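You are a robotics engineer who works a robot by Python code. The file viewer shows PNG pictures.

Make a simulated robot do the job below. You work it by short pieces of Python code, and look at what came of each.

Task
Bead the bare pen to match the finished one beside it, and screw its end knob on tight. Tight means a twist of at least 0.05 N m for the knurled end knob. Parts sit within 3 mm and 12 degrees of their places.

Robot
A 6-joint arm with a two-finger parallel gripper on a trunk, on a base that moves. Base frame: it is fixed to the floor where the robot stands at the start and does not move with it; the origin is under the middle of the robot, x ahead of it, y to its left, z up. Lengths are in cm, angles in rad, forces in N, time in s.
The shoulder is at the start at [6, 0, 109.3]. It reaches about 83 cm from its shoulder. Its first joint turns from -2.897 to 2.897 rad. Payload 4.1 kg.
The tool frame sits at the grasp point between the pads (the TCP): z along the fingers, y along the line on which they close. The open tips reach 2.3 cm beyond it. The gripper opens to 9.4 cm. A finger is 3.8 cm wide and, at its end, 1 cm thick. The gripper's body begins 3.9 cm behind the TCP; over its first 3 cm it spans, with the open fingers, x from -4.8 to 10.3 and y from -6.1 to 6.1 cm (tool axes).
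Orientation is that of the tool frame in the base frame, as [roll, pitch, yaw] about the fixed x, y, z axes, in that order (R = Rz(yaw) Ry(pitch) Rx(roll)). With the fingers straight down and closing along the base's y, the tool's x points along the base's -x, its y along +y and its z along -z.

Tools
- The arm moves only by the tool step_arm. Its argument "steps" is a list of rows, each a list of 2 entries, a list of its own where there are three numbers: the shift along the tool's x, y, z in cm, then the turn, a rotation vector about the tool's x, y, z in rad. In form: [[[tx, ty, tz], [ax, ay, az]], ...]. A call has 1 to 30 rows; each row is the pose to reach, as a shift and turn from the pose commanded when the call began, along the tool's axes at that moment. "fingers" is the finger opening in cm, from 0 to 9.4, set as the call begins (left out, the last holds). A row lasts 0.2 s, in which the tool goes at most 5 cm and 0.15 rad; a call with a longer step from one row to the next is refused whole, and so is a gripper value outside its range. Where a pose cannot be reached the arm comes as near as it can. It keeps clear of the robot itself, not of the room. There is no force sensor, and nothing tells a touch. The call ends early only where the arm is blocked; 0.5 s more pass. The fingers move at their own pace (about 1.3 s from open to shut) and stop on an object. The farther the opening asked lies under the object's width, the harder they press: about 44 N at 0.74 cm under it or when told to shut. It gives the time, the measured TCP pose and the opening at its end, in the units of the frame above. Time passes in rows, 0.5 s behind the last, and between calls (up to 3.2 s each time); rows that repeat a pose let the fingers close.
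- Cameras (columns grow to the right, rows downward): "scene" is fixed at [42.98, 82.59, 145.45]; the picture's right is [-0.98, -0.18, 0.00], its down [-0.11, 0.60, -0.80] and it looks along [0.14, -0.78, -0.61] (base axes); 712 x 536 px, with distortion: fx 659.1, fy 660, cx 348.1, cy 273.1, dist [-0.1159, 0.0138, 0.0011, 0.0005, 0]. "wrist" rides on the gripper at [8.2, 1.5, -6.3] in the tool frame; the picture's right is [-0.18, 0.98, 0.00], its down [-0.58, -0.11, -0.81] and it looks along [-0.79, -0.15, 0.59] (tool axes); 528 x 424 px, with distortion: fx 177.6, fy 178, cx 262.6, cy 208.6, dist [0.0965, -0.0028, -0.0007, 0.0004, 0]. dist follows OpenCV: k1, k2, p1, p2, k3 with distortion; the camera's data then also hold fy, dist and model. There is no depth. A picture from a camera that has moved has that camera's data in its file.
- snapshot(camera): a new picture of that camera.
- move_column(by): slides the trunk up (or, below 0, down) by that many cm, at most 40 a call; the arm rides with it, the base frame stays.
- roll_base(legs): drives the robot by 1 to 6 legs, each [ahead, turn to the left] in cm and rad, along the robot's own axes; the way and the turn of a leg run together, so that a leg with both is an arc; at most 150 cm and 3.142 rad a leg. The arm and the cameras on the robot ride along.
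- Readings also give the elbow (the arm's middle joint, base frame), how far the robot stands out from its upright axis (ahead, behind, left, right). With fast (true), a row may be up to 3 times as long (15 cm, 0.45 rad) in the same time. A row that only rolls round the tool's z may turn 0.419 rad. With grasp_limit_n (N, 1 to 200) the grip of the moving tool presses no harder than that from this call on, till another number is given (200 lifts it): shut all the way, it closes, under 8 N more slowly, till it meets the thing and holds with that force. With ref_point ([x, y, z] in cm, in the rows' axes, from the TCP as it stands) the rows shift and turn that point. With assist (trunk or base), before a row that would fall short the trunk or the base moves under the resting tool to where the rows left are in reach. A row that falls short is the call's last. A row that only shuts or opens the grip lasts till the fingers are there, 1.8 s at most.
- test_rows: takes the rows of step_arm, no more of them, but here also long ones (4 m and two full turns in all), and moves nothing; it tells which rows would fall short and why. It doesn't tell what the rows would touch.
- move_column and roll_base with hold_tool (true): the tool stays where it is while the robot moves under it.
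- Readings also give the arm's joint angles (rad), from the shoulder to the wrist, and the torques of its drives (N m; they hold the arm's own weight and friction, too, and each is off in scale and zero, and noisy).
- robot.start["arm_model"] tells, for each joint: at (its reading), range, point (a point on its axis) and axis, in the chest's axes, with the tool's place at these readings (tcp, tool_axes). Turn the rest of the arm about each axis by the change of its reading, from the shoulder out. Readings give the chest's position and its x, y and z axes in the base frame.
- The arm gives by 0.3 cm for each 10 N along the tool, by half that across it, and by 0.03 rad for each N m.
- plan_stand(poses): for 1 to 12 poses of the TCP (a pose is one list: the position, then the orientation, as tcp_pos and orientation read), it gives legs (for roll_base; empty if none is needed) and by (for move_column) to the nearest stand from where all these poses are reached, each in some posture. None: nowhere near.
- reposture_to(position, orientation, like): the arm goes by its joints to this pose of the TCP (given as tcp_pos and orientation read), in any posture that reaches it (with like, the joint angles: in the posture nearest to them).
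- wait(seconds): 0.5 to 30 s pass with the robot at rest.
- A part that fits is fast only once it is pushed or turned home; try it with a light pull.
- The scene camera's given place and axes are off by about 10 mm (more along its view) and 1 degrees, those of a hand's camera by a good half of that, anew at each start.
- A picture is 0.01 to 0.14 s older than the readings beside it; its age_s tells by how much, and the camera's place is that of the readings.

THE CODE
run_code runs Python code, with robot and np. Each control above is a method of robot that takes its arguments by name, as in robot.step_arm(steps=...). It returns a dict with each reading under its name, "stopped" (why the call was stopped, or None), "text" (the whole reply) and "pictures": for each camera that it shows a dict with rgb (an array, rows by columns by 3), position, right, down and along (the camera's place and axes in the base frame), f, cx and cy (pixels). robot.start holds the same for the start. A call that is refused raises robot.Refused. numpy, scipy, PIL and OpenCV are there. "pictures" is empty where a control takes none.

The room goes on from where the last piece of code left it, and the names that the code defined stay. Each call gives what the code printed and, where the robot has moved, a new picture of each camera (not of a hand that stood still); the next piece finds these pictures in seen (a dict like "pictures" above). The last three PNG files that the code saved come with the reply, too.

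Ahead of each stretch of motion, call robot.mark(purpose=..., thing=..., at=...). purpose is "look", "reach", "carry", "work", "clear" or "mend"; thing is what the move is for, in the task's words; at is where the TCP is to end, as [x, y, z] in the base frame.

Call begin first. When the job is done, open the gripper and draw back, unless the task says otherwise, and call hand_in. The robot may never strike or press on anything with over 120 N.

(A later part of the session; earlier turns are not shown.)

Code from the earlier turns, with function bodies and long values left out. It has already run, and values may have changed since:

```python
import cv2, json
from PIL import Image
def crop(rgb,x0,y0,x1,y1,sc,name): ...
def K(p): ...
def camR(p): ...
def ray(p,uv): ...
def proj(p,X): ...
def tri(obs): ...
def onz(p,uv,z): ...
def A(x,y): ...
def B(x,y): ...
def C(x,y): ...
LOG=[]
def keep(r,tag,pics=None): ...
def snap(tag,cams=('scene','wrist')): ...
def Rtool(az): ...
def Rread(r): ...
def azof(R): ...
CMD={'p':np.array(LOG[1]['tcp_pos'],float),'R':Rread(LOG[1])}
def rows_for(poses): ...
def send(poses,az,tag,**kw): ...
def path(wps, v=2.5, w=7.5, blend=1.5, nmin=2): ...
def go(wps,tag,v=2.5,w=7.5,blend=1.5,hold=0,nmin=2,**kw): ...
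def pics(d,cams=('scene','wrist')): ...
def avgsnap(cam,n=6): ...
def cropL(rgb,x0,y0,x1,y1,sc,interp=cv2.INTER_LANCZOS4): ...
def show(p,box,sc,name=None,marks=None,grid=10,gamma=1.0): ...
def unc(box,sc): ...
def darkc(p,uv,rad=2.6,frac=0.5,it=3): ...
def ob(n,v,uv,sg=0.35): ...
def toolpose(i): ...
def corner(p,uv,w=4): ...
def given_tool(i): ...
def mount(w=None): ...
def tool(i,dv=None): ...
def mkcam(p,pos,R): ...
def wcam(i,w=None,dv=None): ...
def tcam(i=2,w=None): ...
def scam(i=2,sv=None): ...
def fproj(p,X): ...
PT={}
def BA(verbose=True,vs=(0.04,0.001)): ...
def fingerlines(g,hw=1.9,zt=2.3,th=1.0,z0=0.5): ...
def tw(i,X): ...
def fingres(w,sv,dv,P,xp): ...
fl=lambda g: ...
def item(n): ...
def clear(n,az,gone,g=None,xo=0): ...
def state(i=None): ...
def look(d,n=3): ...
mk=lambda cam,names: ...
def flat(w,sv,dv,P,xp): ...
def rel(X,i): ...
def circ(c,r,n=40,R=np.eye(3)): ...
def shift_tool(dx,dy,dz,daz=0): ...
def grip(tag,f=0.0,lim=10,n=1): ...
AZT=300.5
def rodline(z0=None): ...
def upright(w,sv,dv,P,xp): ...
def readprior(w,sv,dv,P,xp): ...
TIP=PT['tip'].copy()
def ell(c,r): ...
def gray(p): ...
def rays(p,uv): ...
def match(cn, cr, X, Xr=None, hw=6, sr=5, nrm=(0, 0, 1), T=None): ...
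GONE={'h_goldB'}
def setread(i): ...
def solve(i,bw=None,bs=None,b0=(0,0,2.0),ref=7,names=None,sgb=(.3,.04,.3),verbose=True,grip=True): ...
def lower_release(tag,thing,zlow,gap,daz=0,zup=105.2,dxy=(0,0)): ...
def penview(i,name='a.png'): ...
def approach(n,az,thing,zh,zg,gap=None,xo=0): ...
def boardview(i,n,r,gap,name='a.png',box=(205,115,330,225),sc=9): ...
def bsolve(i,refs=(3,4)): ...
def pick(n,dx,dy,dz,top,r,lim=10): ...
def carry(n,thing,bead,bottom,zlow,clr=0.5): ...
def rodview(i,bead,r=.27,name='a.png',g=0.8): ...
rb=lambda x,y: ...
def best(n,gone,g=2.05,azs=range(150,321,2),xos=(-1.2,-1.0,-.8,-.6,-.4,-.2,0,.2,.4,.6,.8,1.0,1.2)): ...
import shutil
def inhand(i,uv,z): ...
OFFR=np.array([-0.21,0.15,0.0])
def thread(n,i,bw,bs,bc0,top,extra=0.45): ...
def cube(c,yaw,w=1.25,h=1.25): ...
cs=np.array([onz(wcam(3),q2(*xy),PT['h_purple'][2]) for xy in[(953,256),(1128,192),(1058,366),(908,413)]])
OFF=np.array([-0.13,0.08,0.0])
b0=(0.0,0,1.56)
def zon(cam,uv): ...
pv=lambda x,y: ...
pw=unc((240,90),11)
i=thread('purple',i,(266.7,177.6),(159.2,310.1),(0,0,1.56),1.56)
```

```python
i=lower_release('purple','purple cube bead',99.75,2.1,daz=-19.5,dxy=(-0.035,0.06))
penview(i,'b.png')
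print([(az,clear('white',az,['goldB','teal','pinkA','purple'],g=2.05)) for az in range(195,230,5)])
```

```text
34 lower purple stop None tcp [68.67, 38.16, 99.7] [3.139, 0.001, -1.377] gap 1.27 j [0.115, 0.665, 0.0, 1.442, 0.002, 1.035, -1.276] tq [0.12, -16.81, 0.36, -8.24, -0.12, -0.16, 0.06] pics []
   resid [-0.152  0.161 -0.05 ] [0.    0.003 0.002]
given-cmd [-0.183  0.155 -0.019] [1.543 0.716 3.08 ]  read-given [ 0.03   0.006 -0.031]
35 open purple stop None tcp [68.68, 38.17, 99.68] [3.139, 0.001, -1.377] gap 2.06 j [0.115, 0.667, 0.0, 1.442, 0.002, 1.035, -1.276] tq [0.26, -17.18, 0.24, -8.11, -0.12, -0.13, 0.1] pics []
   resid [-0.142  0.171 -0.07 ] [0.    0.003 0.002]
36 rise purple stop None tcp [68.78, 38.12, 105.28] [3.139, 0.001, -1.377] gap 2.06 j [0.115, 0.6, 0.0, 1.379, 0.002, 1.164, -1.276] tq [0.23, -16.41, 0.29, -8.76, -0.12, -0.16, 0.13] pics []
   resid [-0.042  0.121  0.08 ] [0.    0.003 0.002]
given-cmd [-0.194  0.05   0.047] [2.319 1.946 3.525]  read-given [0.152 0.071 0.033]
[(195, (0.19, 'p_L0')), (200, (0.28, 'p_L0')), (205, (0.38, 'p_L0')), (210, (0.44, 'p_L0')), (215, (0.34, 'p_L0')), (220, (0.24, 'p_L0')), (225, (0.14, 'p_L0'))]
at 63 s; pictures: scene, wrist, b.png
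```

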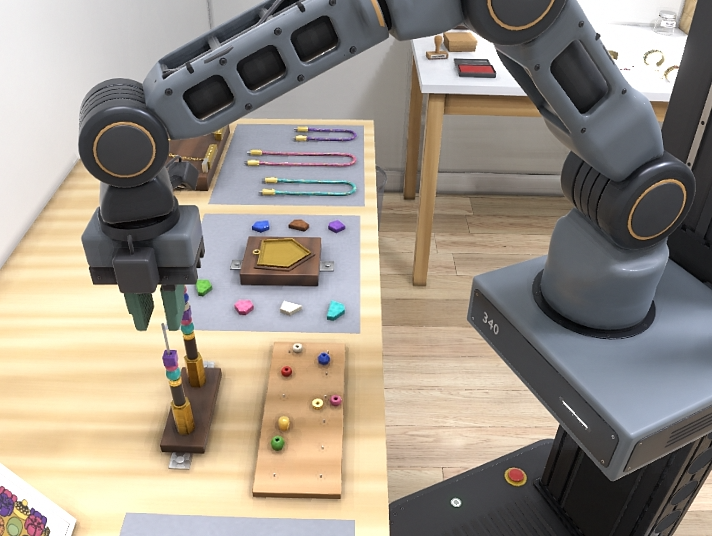

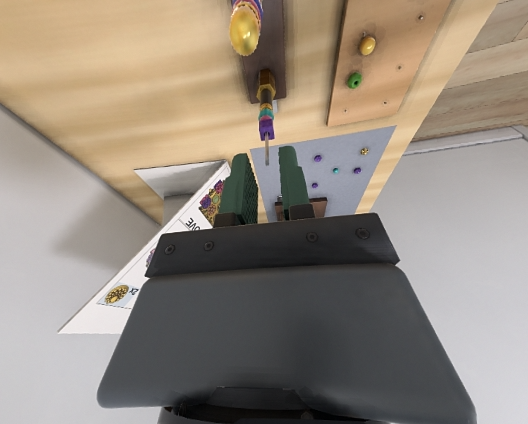

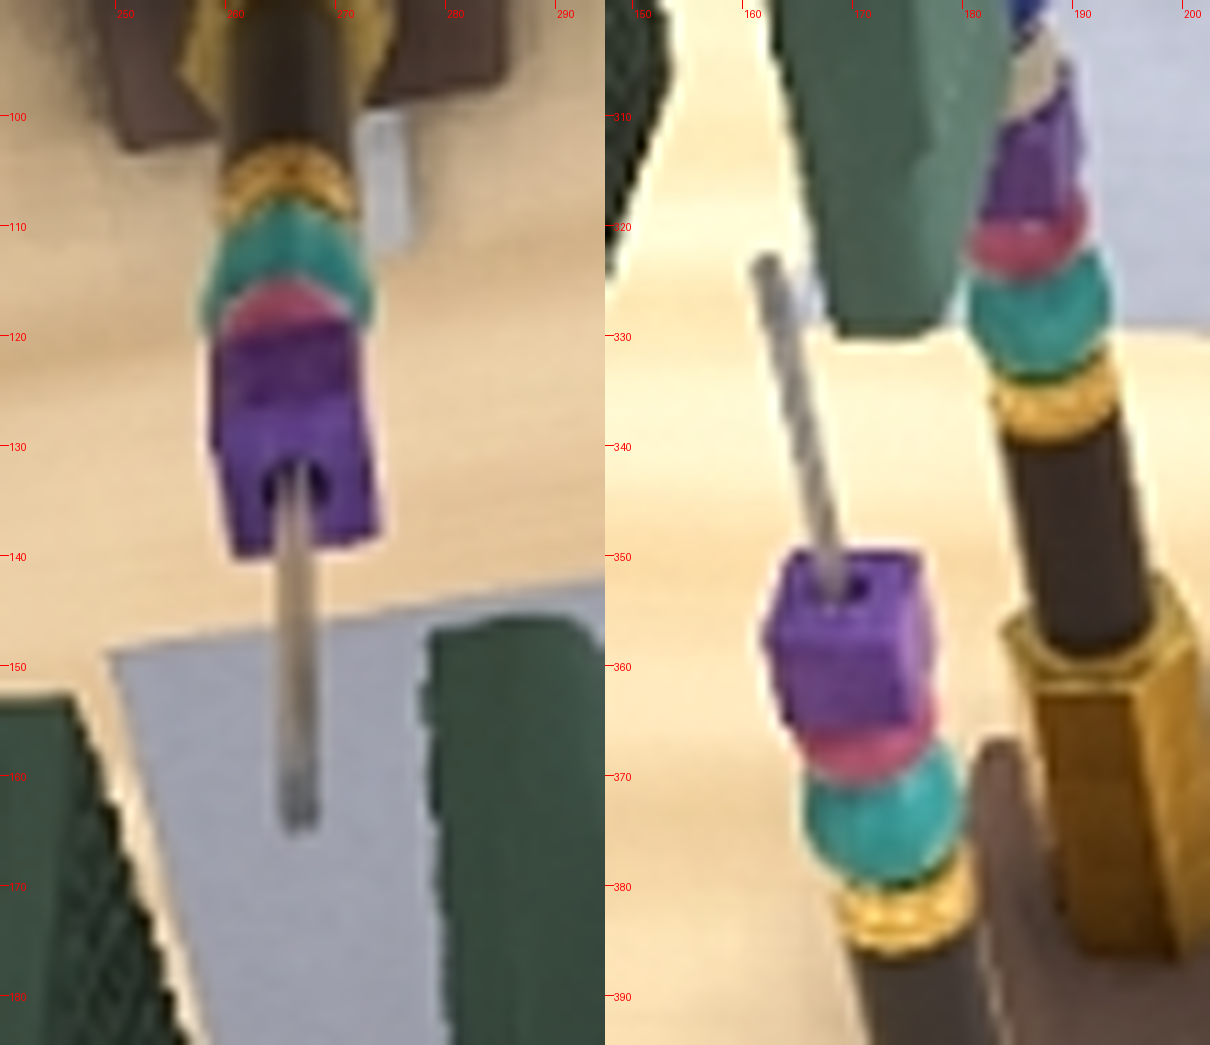

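```python
VIA=np.array([63.3,35.2])
def approach2(n,az,thing,zh,zg,gap=None,xo=0):
    g=item(n)[:2]-OFF[:2]-Rtool(az)[:2,0]*xo
    robot.mark(purpose='reach',thing=thing,at=[g[0],g[1],zg])
    p=CMD['p'];a0=CMD['az']
    kw={} if gap is None else dict(fingers=gap)
    return look(go([(*VIA,p[2]-.5,a0+(az-a0)*.27),(*g,zh+3.0,az+(a0-az)*.04),(*g,zh,az)],'hover '+n,v=2.6,w=8.0,**kw))
def carry2(n,thing,bead,bottom,zlow,clr=0.5):
    GONE.add('h_'+n if n!='knob' else n)
    t=TIP[:2]-OFFR[:2]-Rtool(AZT)[:2,:2]@np.array(bead[:2]);z=102.1+clr+bottom
    robot.mark(purpose='carry',thing=thing,at=[TIP[0],TIP[1],zlow])
    p=CMD['p'];a0=CMD['az'];u=t-VIA;u/=np.linalg.norm(u)
    return look(go([(p[0],p[1],91.3,a0),(*VIA,z-0.3,a0+(AZT-a0)*.8),(*(t-u*2.2),z+1.0,a0+(AZT-a0)*.97),(*t,z+0.9,AZT),(*t,z,AZT)],'over rod '+n,v=2.3,w=8.0,blend=1.2))
REFB=(3,4,13,21)
i=approach2('white',210,'white bead',89.7,88.3)
bsolve(i,REFB);print('white in tool',rel(PT['h_white'],i),[(n,rel(PT[n],i)) for n in('h_blue','p_L0','h_red')]);boardview(i,'white',.27,2.05)
```

```text
37 hover white stop None tcp [59.27, 23.06, 89.67] [-3.139, -0.001, -2.616] gap 2.06 j [0.347, 0.513, 0.0, 2.103, -0.003, 0.527, -0.264] tq [0.63, -13.55, 0.38, -5.76, -0.01, -0.14, 0.1] pics []
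   resid [-0.065  0.188 -0.03 ] [-0.003 -0.     0.002]
given-cmd [-0.099  0.113  0.086] [-0.909 -2.603  2.639]  read-given [ 0.035  0.075 -0.116]
ref 13
feat [('h_blue', [0.1, 0.2]), ('h_pinkB', [-0.0, -0.2])]
pose [59.244 23.103 89.658] true-cmd [-0.09   0.231 -0.042] [-2.57  -1.755  3.356] sd [0.015 0.024 0.031] cost 1.6
bead [0. 0. 2.] sd [0.3  0.04 0.3 ] tip [-15.688   8.218 -12.413] -> shift [-15.688   8.218]
white in tool [ 0.111 -0.101  2.974] [('h_blue', array([2.607, 3.161, 2.293])), ('p_L0', array([-1.029, -0.124,  3.568])), ('h_red', array([-2.341,  3.41 ,  2.932]))]
at 66 s; pictures: scene, wrist, a.png
```

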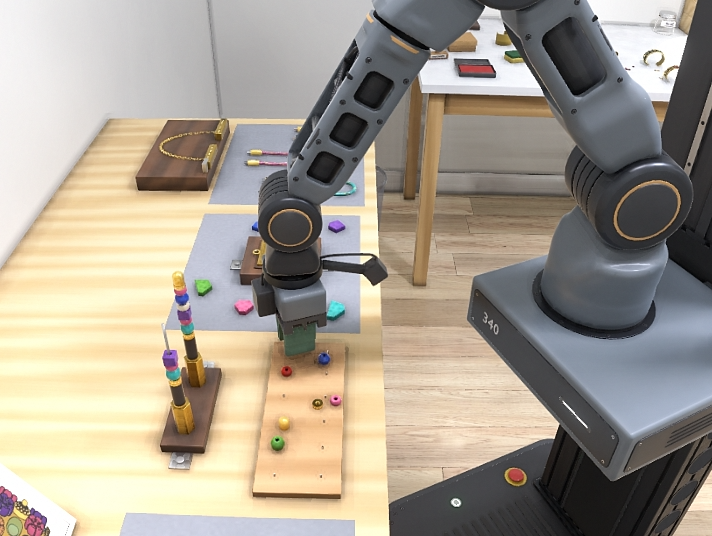

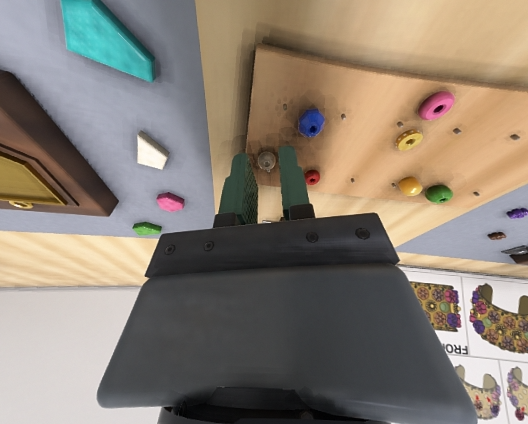

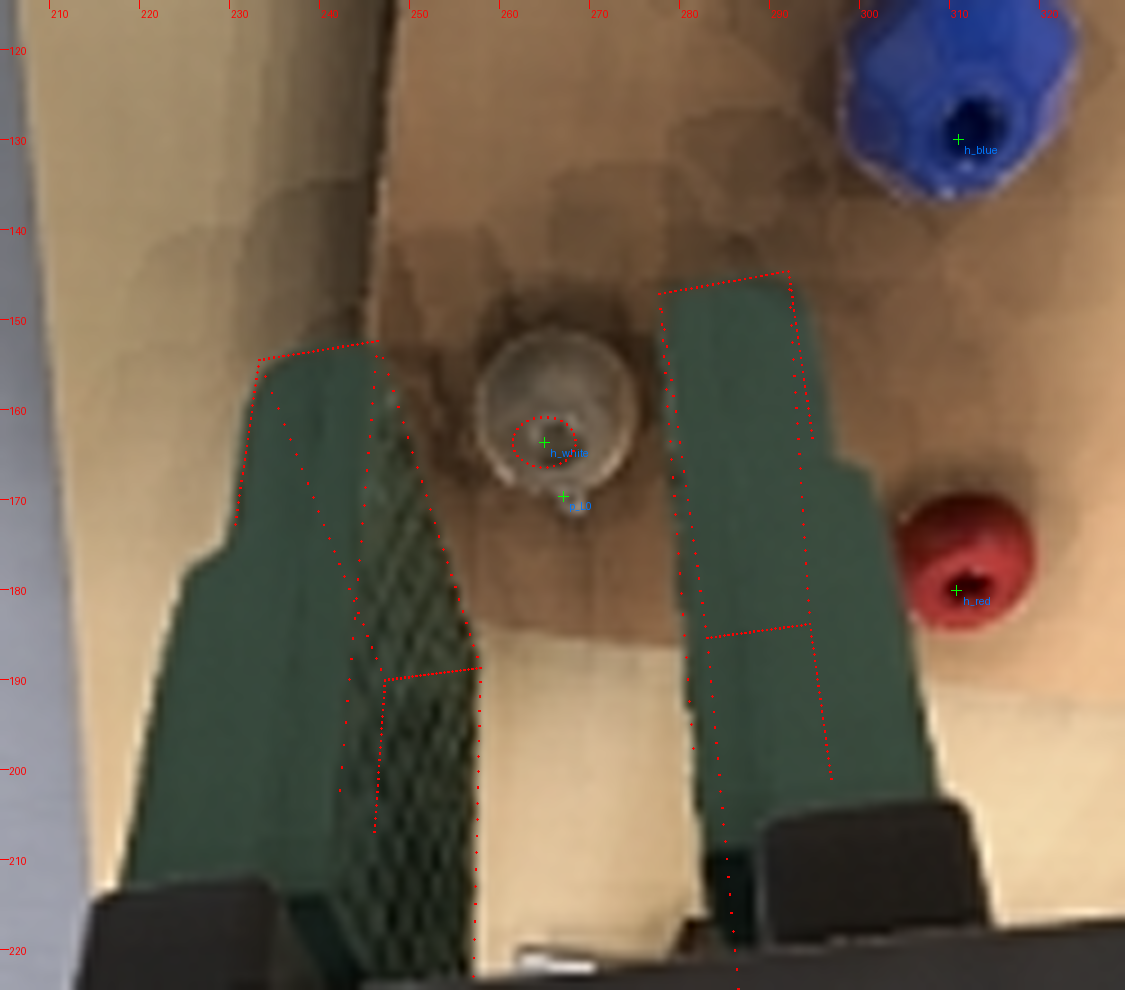

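```python
h=onz(tcam(),(266.3,163.7),2.98);c=onz(tcam(),(266.2,160.0),3.41);print(h,c)
assert abs(c[1])<0.12
i=pick('white',float(c[0]),float(c[1]),1.40,1.6,.27); shutil.copy('a.png','b.png')
assert 1.2<LOG[i]['finger_gap']<1.5
b0=(0.0,0,1.6)
i=carry2('white','white bead',b0,2.46,100.7)
solve(i,b0=b0);rodview(i,b0)
```

```text
[ 0.092 -0.004  2.98 ] [ 0.096 -0.008  3.41 ]
38 down white stop None tcp [59.25, 23.03, 88.39] [-3.139, -0.001, -2.616] gap 2.06 j [0.347, 0.548, 0.0, 2.1, -0.003, 0.494, -0.264] tq [0.23, -13.15, 0.2, -5.81, -0.1, -0.16, 0.1] pics []
   resid [-0.005  0.213  0.09 ] [-0.003 -0.     0.002]
given-cmd [0.011 0.252 0.049] [-1.812 -3.345  3.898]  read-given [-0.016 -0.039  0.041]
39 close white stop None tcp [59.13, 22.85, 88.52] [-3.139, 0.001, -2.616] gap 1.33 j [0.347, 0.546, 0.0, 2.103, -0.003, 0.492, -0.264] tq [0.29, -13.07, 0.44, -5.7, -0.11, -0.14, 0.12] pics []
   resid [-0.125  0.033  0.22 ] [-0.002 -0.002  0.002]
given-cmd [-0.107  0.213  0.097] [-1.347 -0.426  3.741]  read-given [-0.018 -0.18   0.123]
40 over rod white stop None tcp [68.83, 38.07, 105.09] [-3.139, 0.004, -1.035] gap 1.33 j [0.117, 0.6, 0.0, 1.386, 0.003, 1.154, -1.618] tq [0.68, -16.93, 0.37, -8.43, -0.07, -0.2, 0.07] pics []
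   resid [-0.03   0.093  0.03 ] [ 0.005 -0.     0.003]
given-cmd [-0.259  0.171 -0.117] [ 2.328 -0.991  5.965]  read-given [ 0.229 -0.078  0.147]
feat [('mat5', [0.1, -0.0]), ('mat6', [-0.0, -0.1]), ('sNR', [-0.0, -0.0]), ('sNL', [0.1, -0.1]), ('bNL', [-0.0, 0.0]), ('h_green', [0.0, -0.1]), ('h_pinkB', [0.2, 0.0]), ('h_goldA2', [0.1, -0.0]), ('p_L2', [-0.2, 0.2]), ('p_R2', [0.1, -0.0]), ('p_R5', [0.0, 0.4]), ('p_L5', [-0.0, 0.0]), ('p_R3', [-0.3, -0.1])]
pose [ 68.698  38.062 104.912] true-cmd [-0.162  0.085 -0.148] [3.253 0.228 4.704] sd [0.03  0.029 0.028] cost 5.4
bead [0.  0.  1.6] sd [0.3  0.04 0.3 ] tip [-0.072  0.012  2.863] -> shift [-0.072  0.012]
at 71 s; pictures: scene, wrist, b.png, a.png
```

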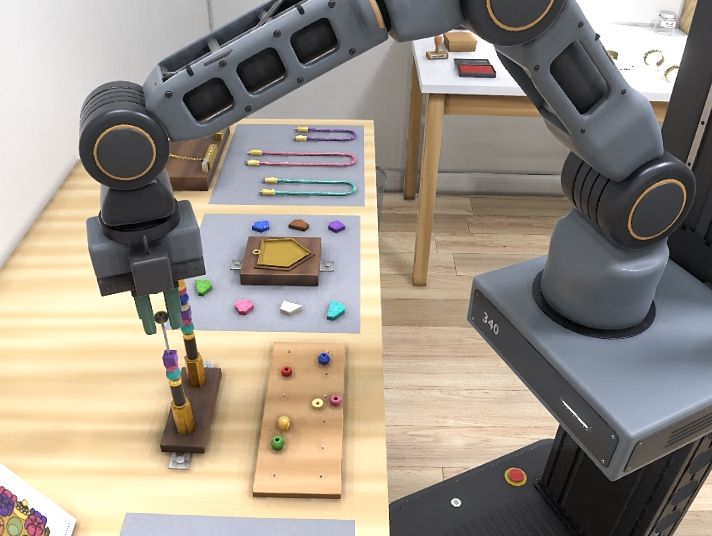

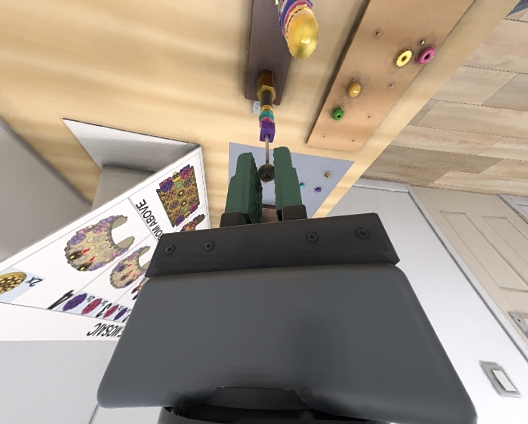

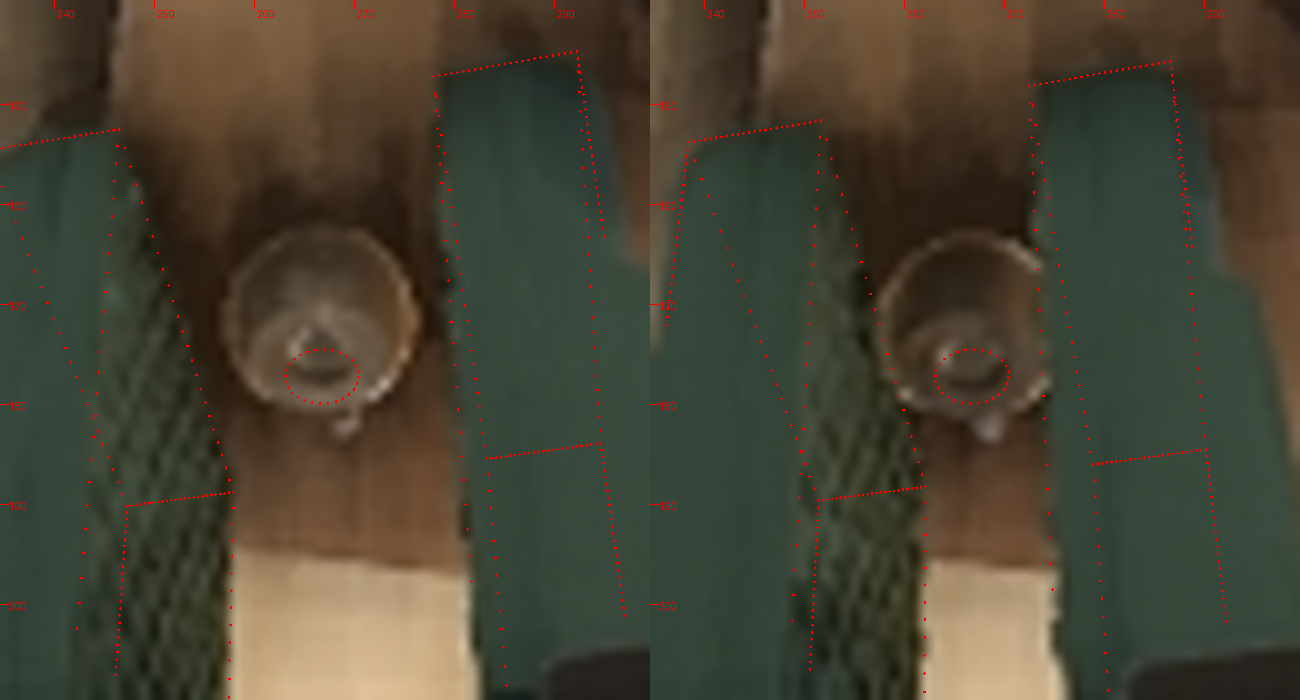

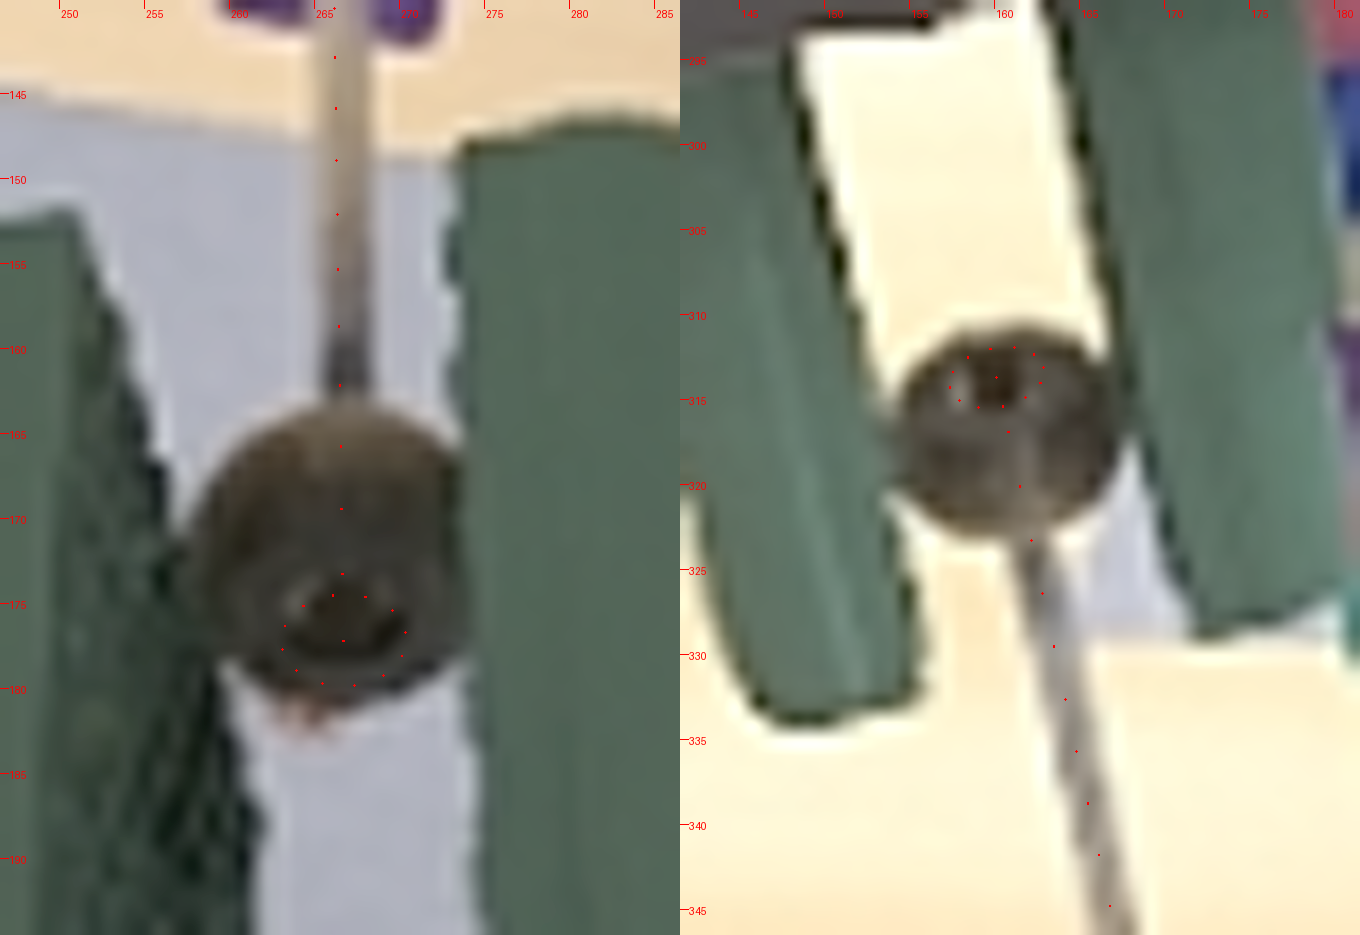

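```python
print('stack top',zon(scam(),pv(840,586)))
i=thread('white',i,(266.6,172.1),(160.8,317.0),(0.05,0,2.06),1.64)
```

```text
stack top [68.636 38.119 98.078]
centre [0.064 0.002 2.074] tip [-0.072  0.016  2.863] shift [-0.136  0.013]
41 thread white stop None tcp [68.65, 38.24, 103.48] [-3.139, 0.004, -1.035] gap 1.33 j [0.113, 0.618, 0.0, 1.407, 0.003, 1.114, -1.616] tq [0.52, -16.36, 0.33, -8.45, -0.13, -0.08, 0.1] pics []
   resid [-0.129  0.153  0.093] [ 0.005 -0.     0.003]
given-cmd [-0.275  0.11   0.017] [ 6.573 -1.955  5.005]  read-given [0.145 0.042 0.076]
tip [0.077 0.027 1.298]
at 73 s; pictures: scene, wrist, a.png
```

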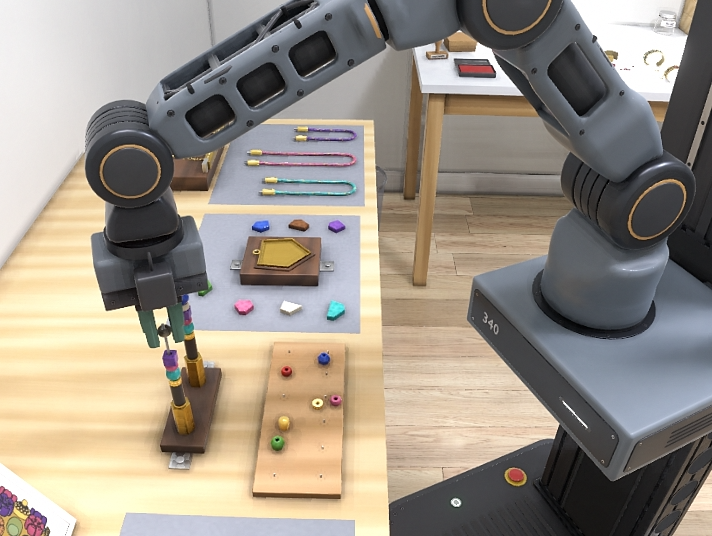

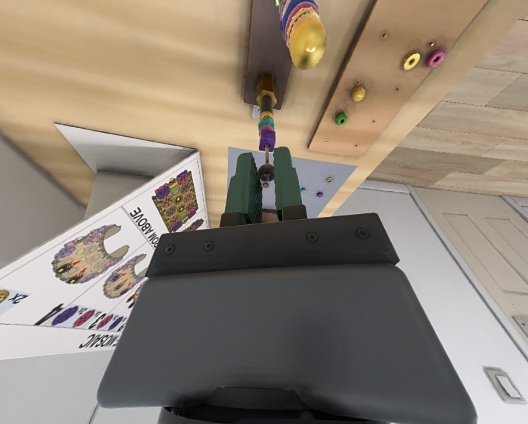

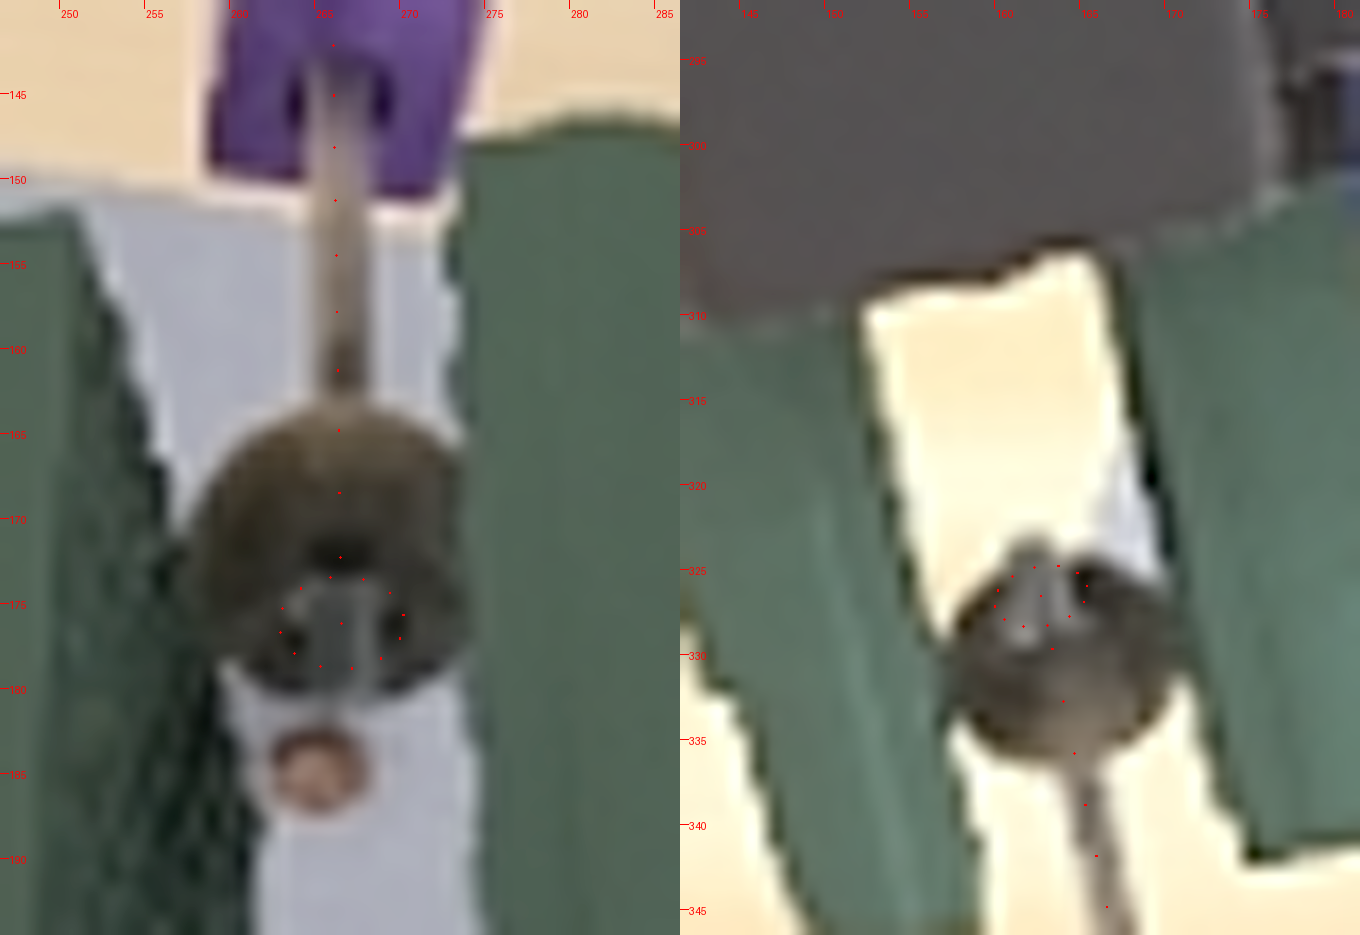

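```python
i=lower_release('white','white bead',100.8,2.3)
penview(i)
def ortho(cam,c,z,half=1.5,n=400,g=.75):
    a=np.linspace(-half,half,n);X,Y=np.meshgrid(a,-a)
    P=np.stack([c[0]+X,c[1]+Y,0*X+z],-1);u=fproj(cam,P).astype(np.float32)
    im=cv2.remap(cam['rgb'],u[...,0],u[...,1],cv2.INTER_CUBIC); im=(255*(im/255.)**g).astype(np.uint8)
    cv2.drawMarker(im,(n//2,n//2),(0,255,0),0,10);return im
Image.fromarray(np.vstack([np.hstack([ortho(wcam(v),PT['h_blue'],86.65) for v in(21,23,37)]),np.hstack([ortho(wcam(v),PT['h_blue'],86.65) for v in(1,3,13)])])).save('b.png')
```

```text
42 lower white stop None tcp [68.58, 38.23, 100.76] [-3.14, 0.004, -1.035] gap 1.33 j [0.113, 0.651, 0.0, 1.435, 0.003, 1.054, -1.614] tq [0.32, -17.24, 0.37, -8.53, -0.11, -0.19, 0.09] pics []
   resid [-0.199  0.143 -0.04 ] [0.004 0.001 0.003]
given-cmd [-0.206  0.162 -0.083] [ 3.967 -0.698  5.511]  read-given [ 0.007 -0.02   0.043]
43 open white stop None tcp [68.57, 38.23, 100.76] [-3.139, 0.004, -1.035] gap 2.33 j [0.113, 0.651, 0.0, 1.435, 0.003, 1.054, -1.614] tq [0.23, -17.02, 0.35, -8.12, -0.11, -0.16, 0.12] pics []
   resid [-0.209  0.143 -0.04 ] [ 0.005 -0.     0.003]
44 rise white stop None tcp [68.62, 38.12, 105.3] [-3.139, 0.004, -1.035] gap 2.33 j [0.113, 0.597, 0.0, 1.384, 0.003, 1.157, -1.614] tq [0.21, -16.24, 0.33, -8.54, -0.12, -0.09, 0.11] pics []
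   resid [-0.159  0.033  0.1  ] [ 0.005 -0.     0.003]
given-cmd [-0.254  0.122 -0.208] [ 4.946 -1.456  4.5  ]  read-given [ 0.094 -0.089  0.308]
at 76 s; pictures: scene, wrist, a.png, b.png
```

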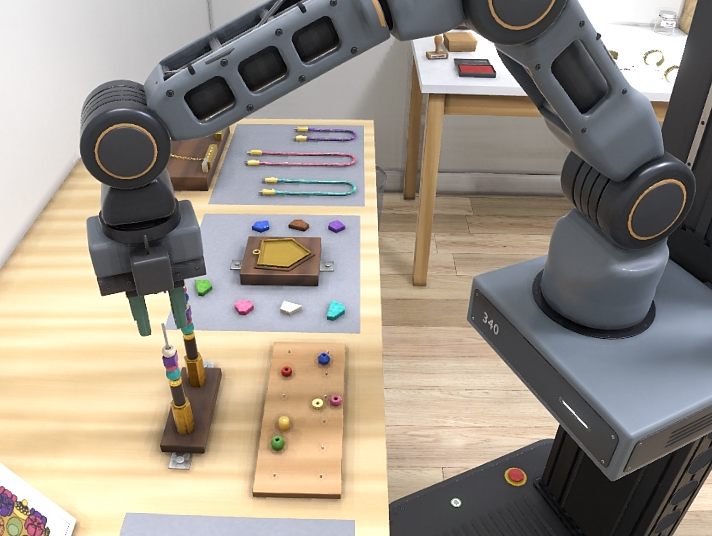

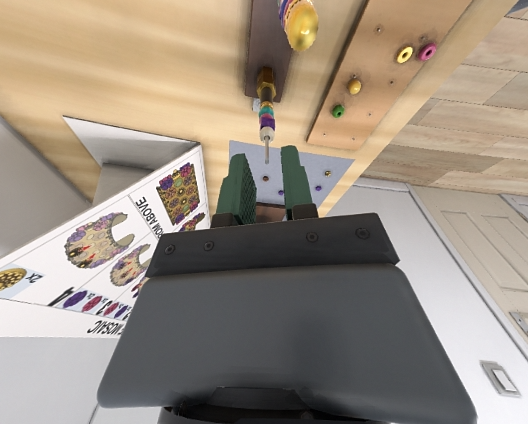

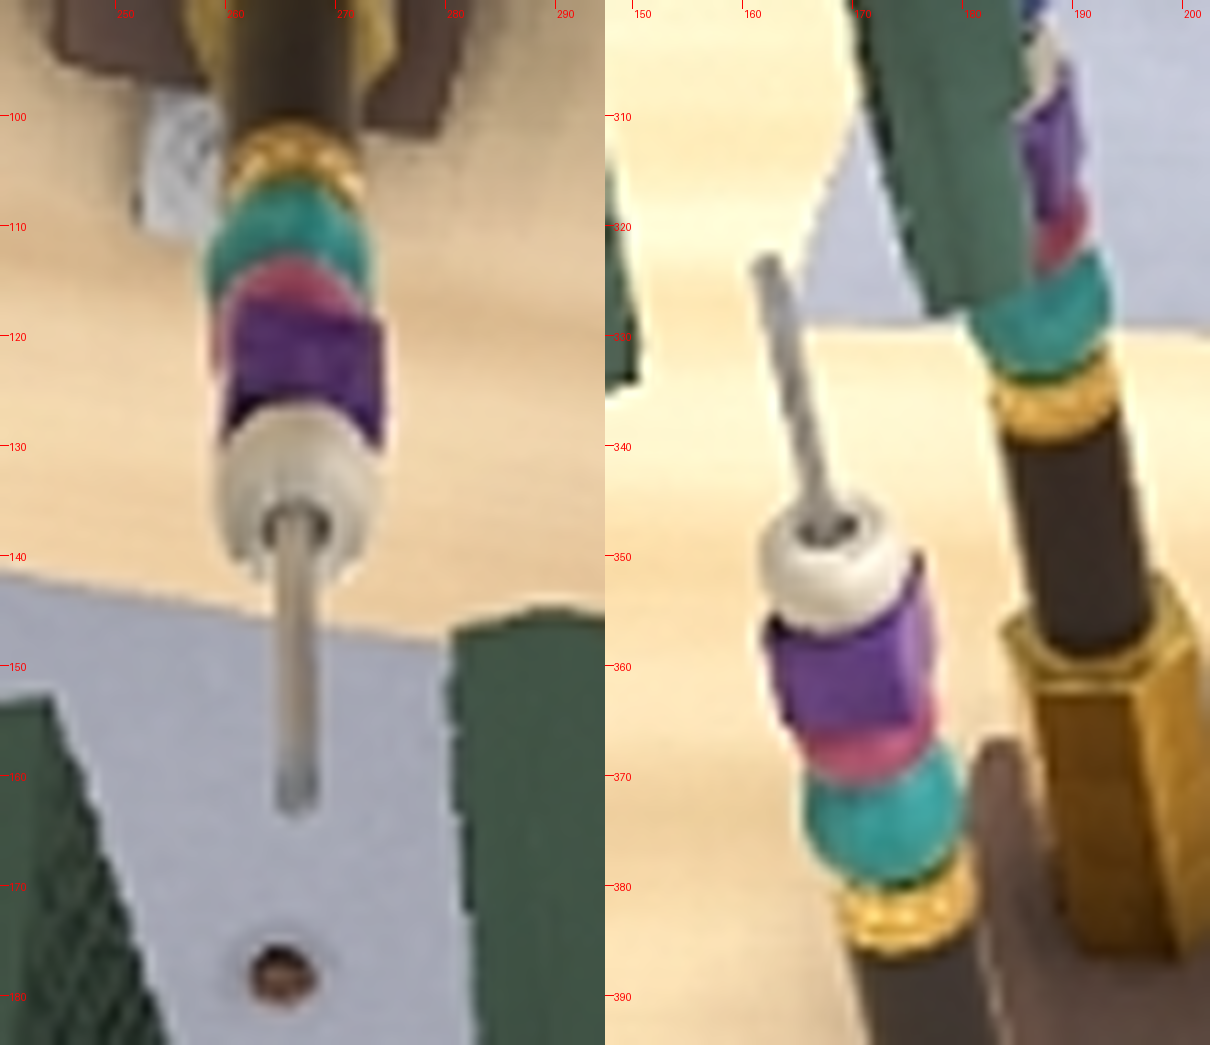

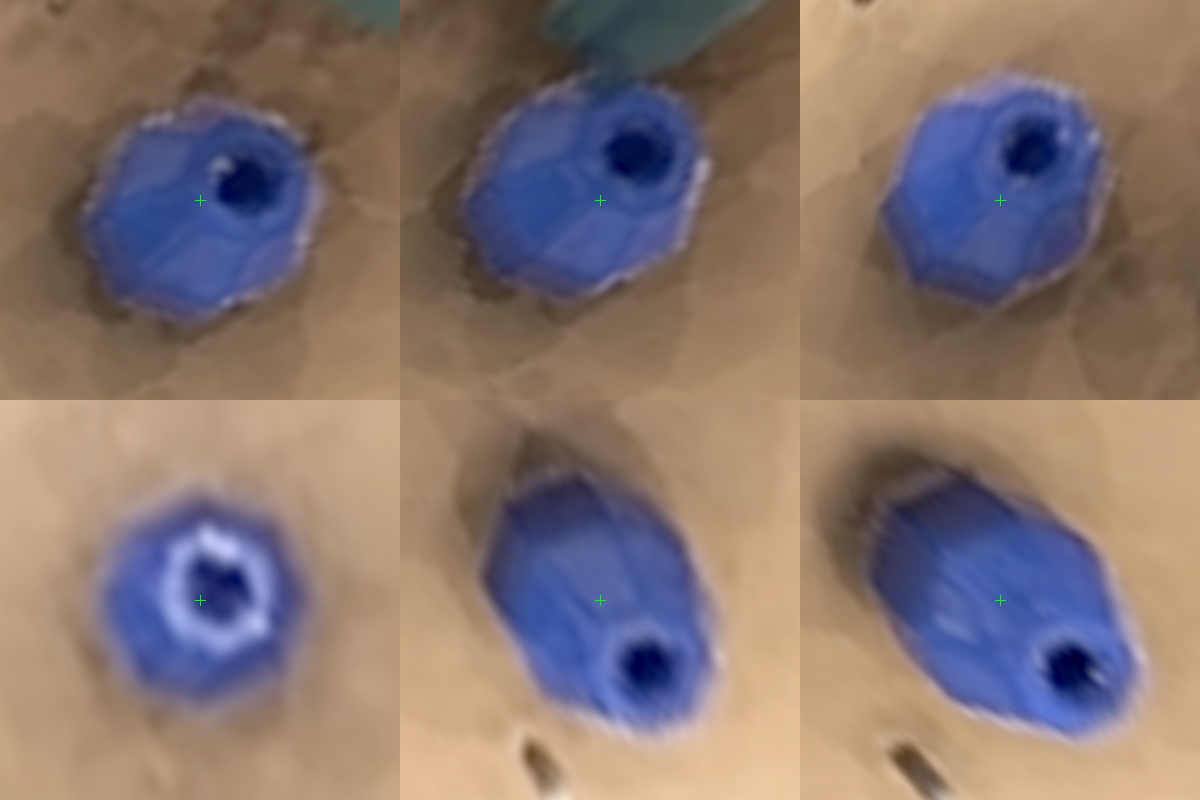

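```python
print('stack top',zon(scam(),pv(826,528)))
print([(az,clear('blue',az,['goldB','teal','pinkA','purple','white'],g=2.3,xo=.4)) for az in range(275,305,5)])
OFF=np.array([-0.11,0.12,0.0])
i=approach2('blue',290,'blue bead',90.0,88.6,xo=0.4)
bsolve(i,REFB);print('blue in tool',rel(PT['h_blue'],i),[(n,rel(PT[n],i)) for n in('p_R0','p_R1')]);boardview(i,'blue',.27,2.3)
```

```text
stack top [68.646 38.125 98.826]
[(275, (0.03, 'p_R1')), (280, (0.2, 'p_R1')), (285, (0.14, 'p_R0')), (290, (0.06, 'p_R0')), (295, (-0.01, 'p_R0')), (300, (-0.09, 'p_R0'))]
45 hover blue stop None tcp [55.39, 24.9, 90.05] [-3.138, -0.002, -1.22] gap 2.33 j [0.267, 0.438, 0.0, 2.225, -0.002, 0.476, -1.58] tq [-0.05, -11.32, 0.23, -5.39, -0.2, -0.25, 0.14] pics []
   resid [0.012 0.126 0.05 ] [-0.001 -0.004  0.002]
given-cmd [-0.143  0.232 -0.015] [ 1.21  -2.098  2.353]  read-given [ 0.155 -0.106  0.065]
ref 21
feat []
pose [55.336 24.937 90.027] true-cmd [-0.042  0.163  0.027] [ 0.282 -3.079  2.044] sd [0.12 0.12 0.12] cost 0.0
bead [0. 0. 2.] sd [0.3  0.04 0.3 ] tip [ -7.797 -17.074 -11.978] -> shift [ -7.797 -17.074]
blue in tool [0.415 0.087 2.672] [('p_R0', array([2.074, 0.837, 3.919])), ('p_R1', array([-1.637,  0.127,  3.933]))]
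at 79 s; pictures: scene, wrist, a.png
```

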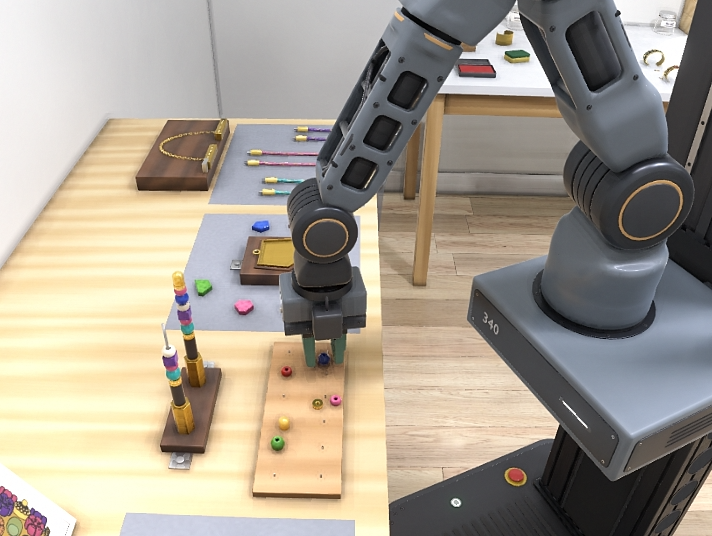

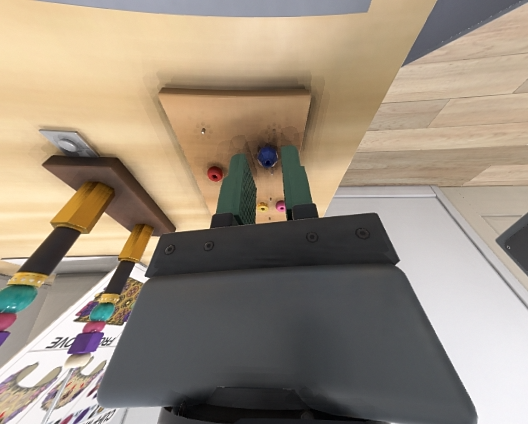

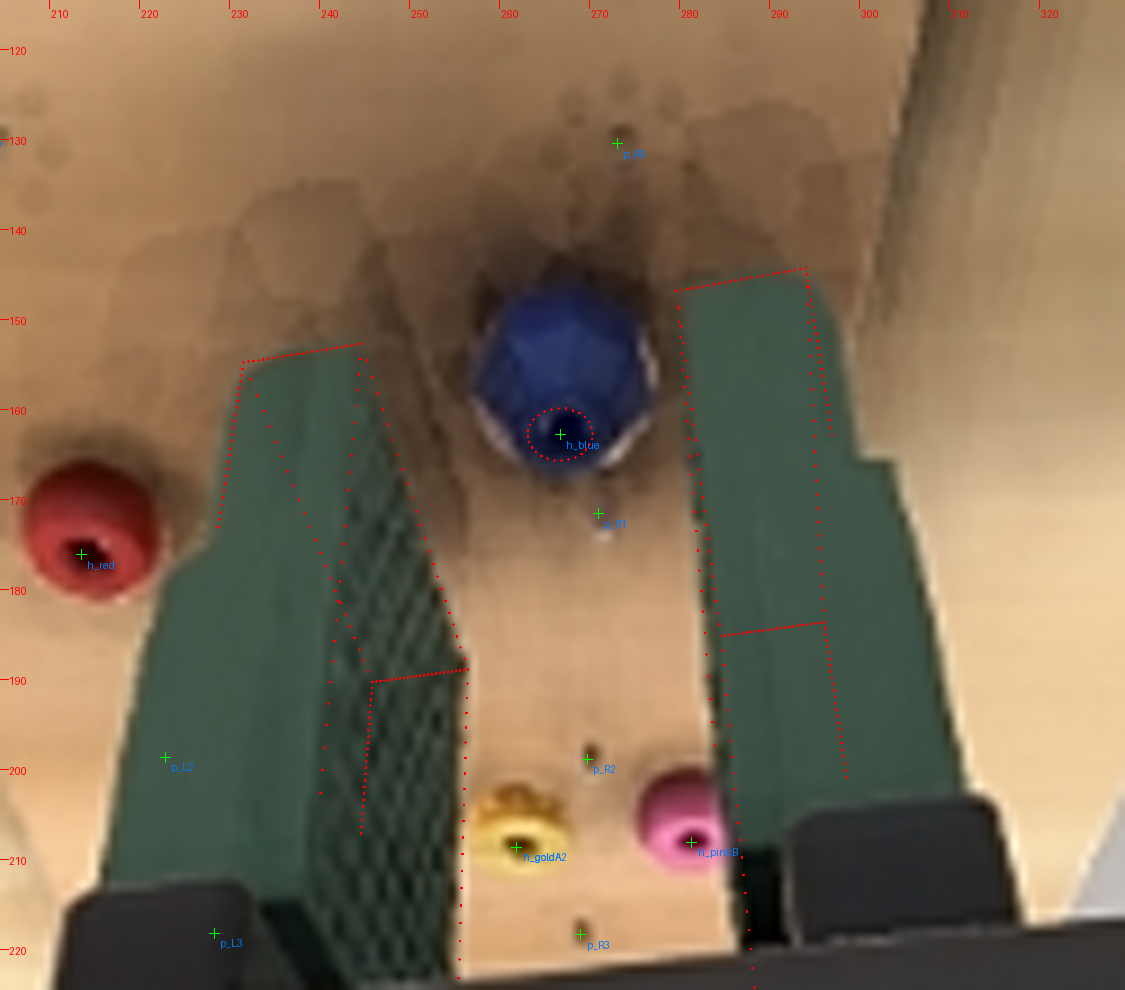

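```python
h=onz(tcam(),(267.2,162.4),2.67);c=onz(tcam(),(267.0,156.4),3.41);print(h,c)
i=pick('blue',float(c[0])-0.55,float(c[1]),1.42,1.25,.27); shutil.copy('a.png','b.png')
assert 1.3<LOG[i]['finger_gap']<1.7
OFFR=np.array([-0.19,0.15,0.0])
b0=(0.55,0,1.25)
i=carry2('blue','blue bead',b0,2.74,101.7)
solve(i,b0=b0);rodview(i,b0)
```

```text
[0.455 0.125 2.67 ] [0.418 0.112 3.41 ]
46 down blue stop None tcp [55.2, 24.95, 88.57] [-3.137, -0.002, -1.22] gap 2.33 j [0.264, 0.478, 0.0, 2.225, -0.003, 0.435, -1.576] tq [0.5, -12.19, 0.3, -5.25, -0.09, -0.21, 0.08] pics []
   resid [-0.028  0.09  -0.01 ] [-0.    -0.005  0.002]
given-cmd [-0.227  0.038 -0.077] [-0.021 -3.395  2.656]  read-given [0.199 0.053 0.067]
47 close blue stop None tcp [55.2, 24.95, 88.55] [-3.137, -0.002, -1.22] gap 1.5 j [0.264, 0.48, 0.0, 2.225, -0.003, 0.435, -1.576] tq [0.13, -11.99, 0.43, -5.43, -0.13, -0.14, 0.1] pics []
   resid [-0.028  0.09  -0.03 ] [-0.    -0.005  0.002]
given-cmd [-0.226  0.038 -0.098] [-0.005 -3.604  2.674]  read-given [0.198 0.052 0.068]
48 over rod blue stop None tcp [68.34, 38.49, 105.32] [-3.141, -0.002, -1.036] gap 1.5 j [0.103, 0.597, 0.0, 1.381, -0.002, 1.164, -1.6] tq [0.06, -16.13, 0.29, -8.58, -0.11, -0.21, 0.14] pics []
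   resid [-0.221  0.039 -0.02 ] [-0.001 -0.002  0.002]
given-cmd [-0.344  0.115 -0.109] [-1.36  -1.963  2.183]  read-given [ 0.123 -0.076  0.089]
feat [('mat5', [0.1, -0.0]), ('mat6', [0.0, -0.0]), ('sNR', [-0.1, -0.0]), ('sNL', [0.0, -0.2]), ('bNL', [0.0, 0.0]), ('h_green', [0.1, -0.0]), ('h_pinkB', [0.1, 0.1]), ('h_goldA2', [-0.1, -0.1]), ('p_L2', [-0.3, 0.1]), ('p_R2', [0.1, -0.0]), ('p_R5', [0.3, 0.4]), ('p_L5', [-0.2, -0.0]), ('p_R3', [0.0, -0.1])]
pose [ 68.338  38.613 105.278] true-cmd [-0.223  0.162 -0.062] [-1.156 -0.792  2.243] sd [0.031 0.03  0.028] cost 6.0
bead [0.55 0.   1.25] sd [0.3  0.04 0.3 ] tip [ 0.572 -0.02   3.229] -> shift [ 0.022 -0.02 ]
at 85 s; pictures: scene, wrist, b.png, a.png
```

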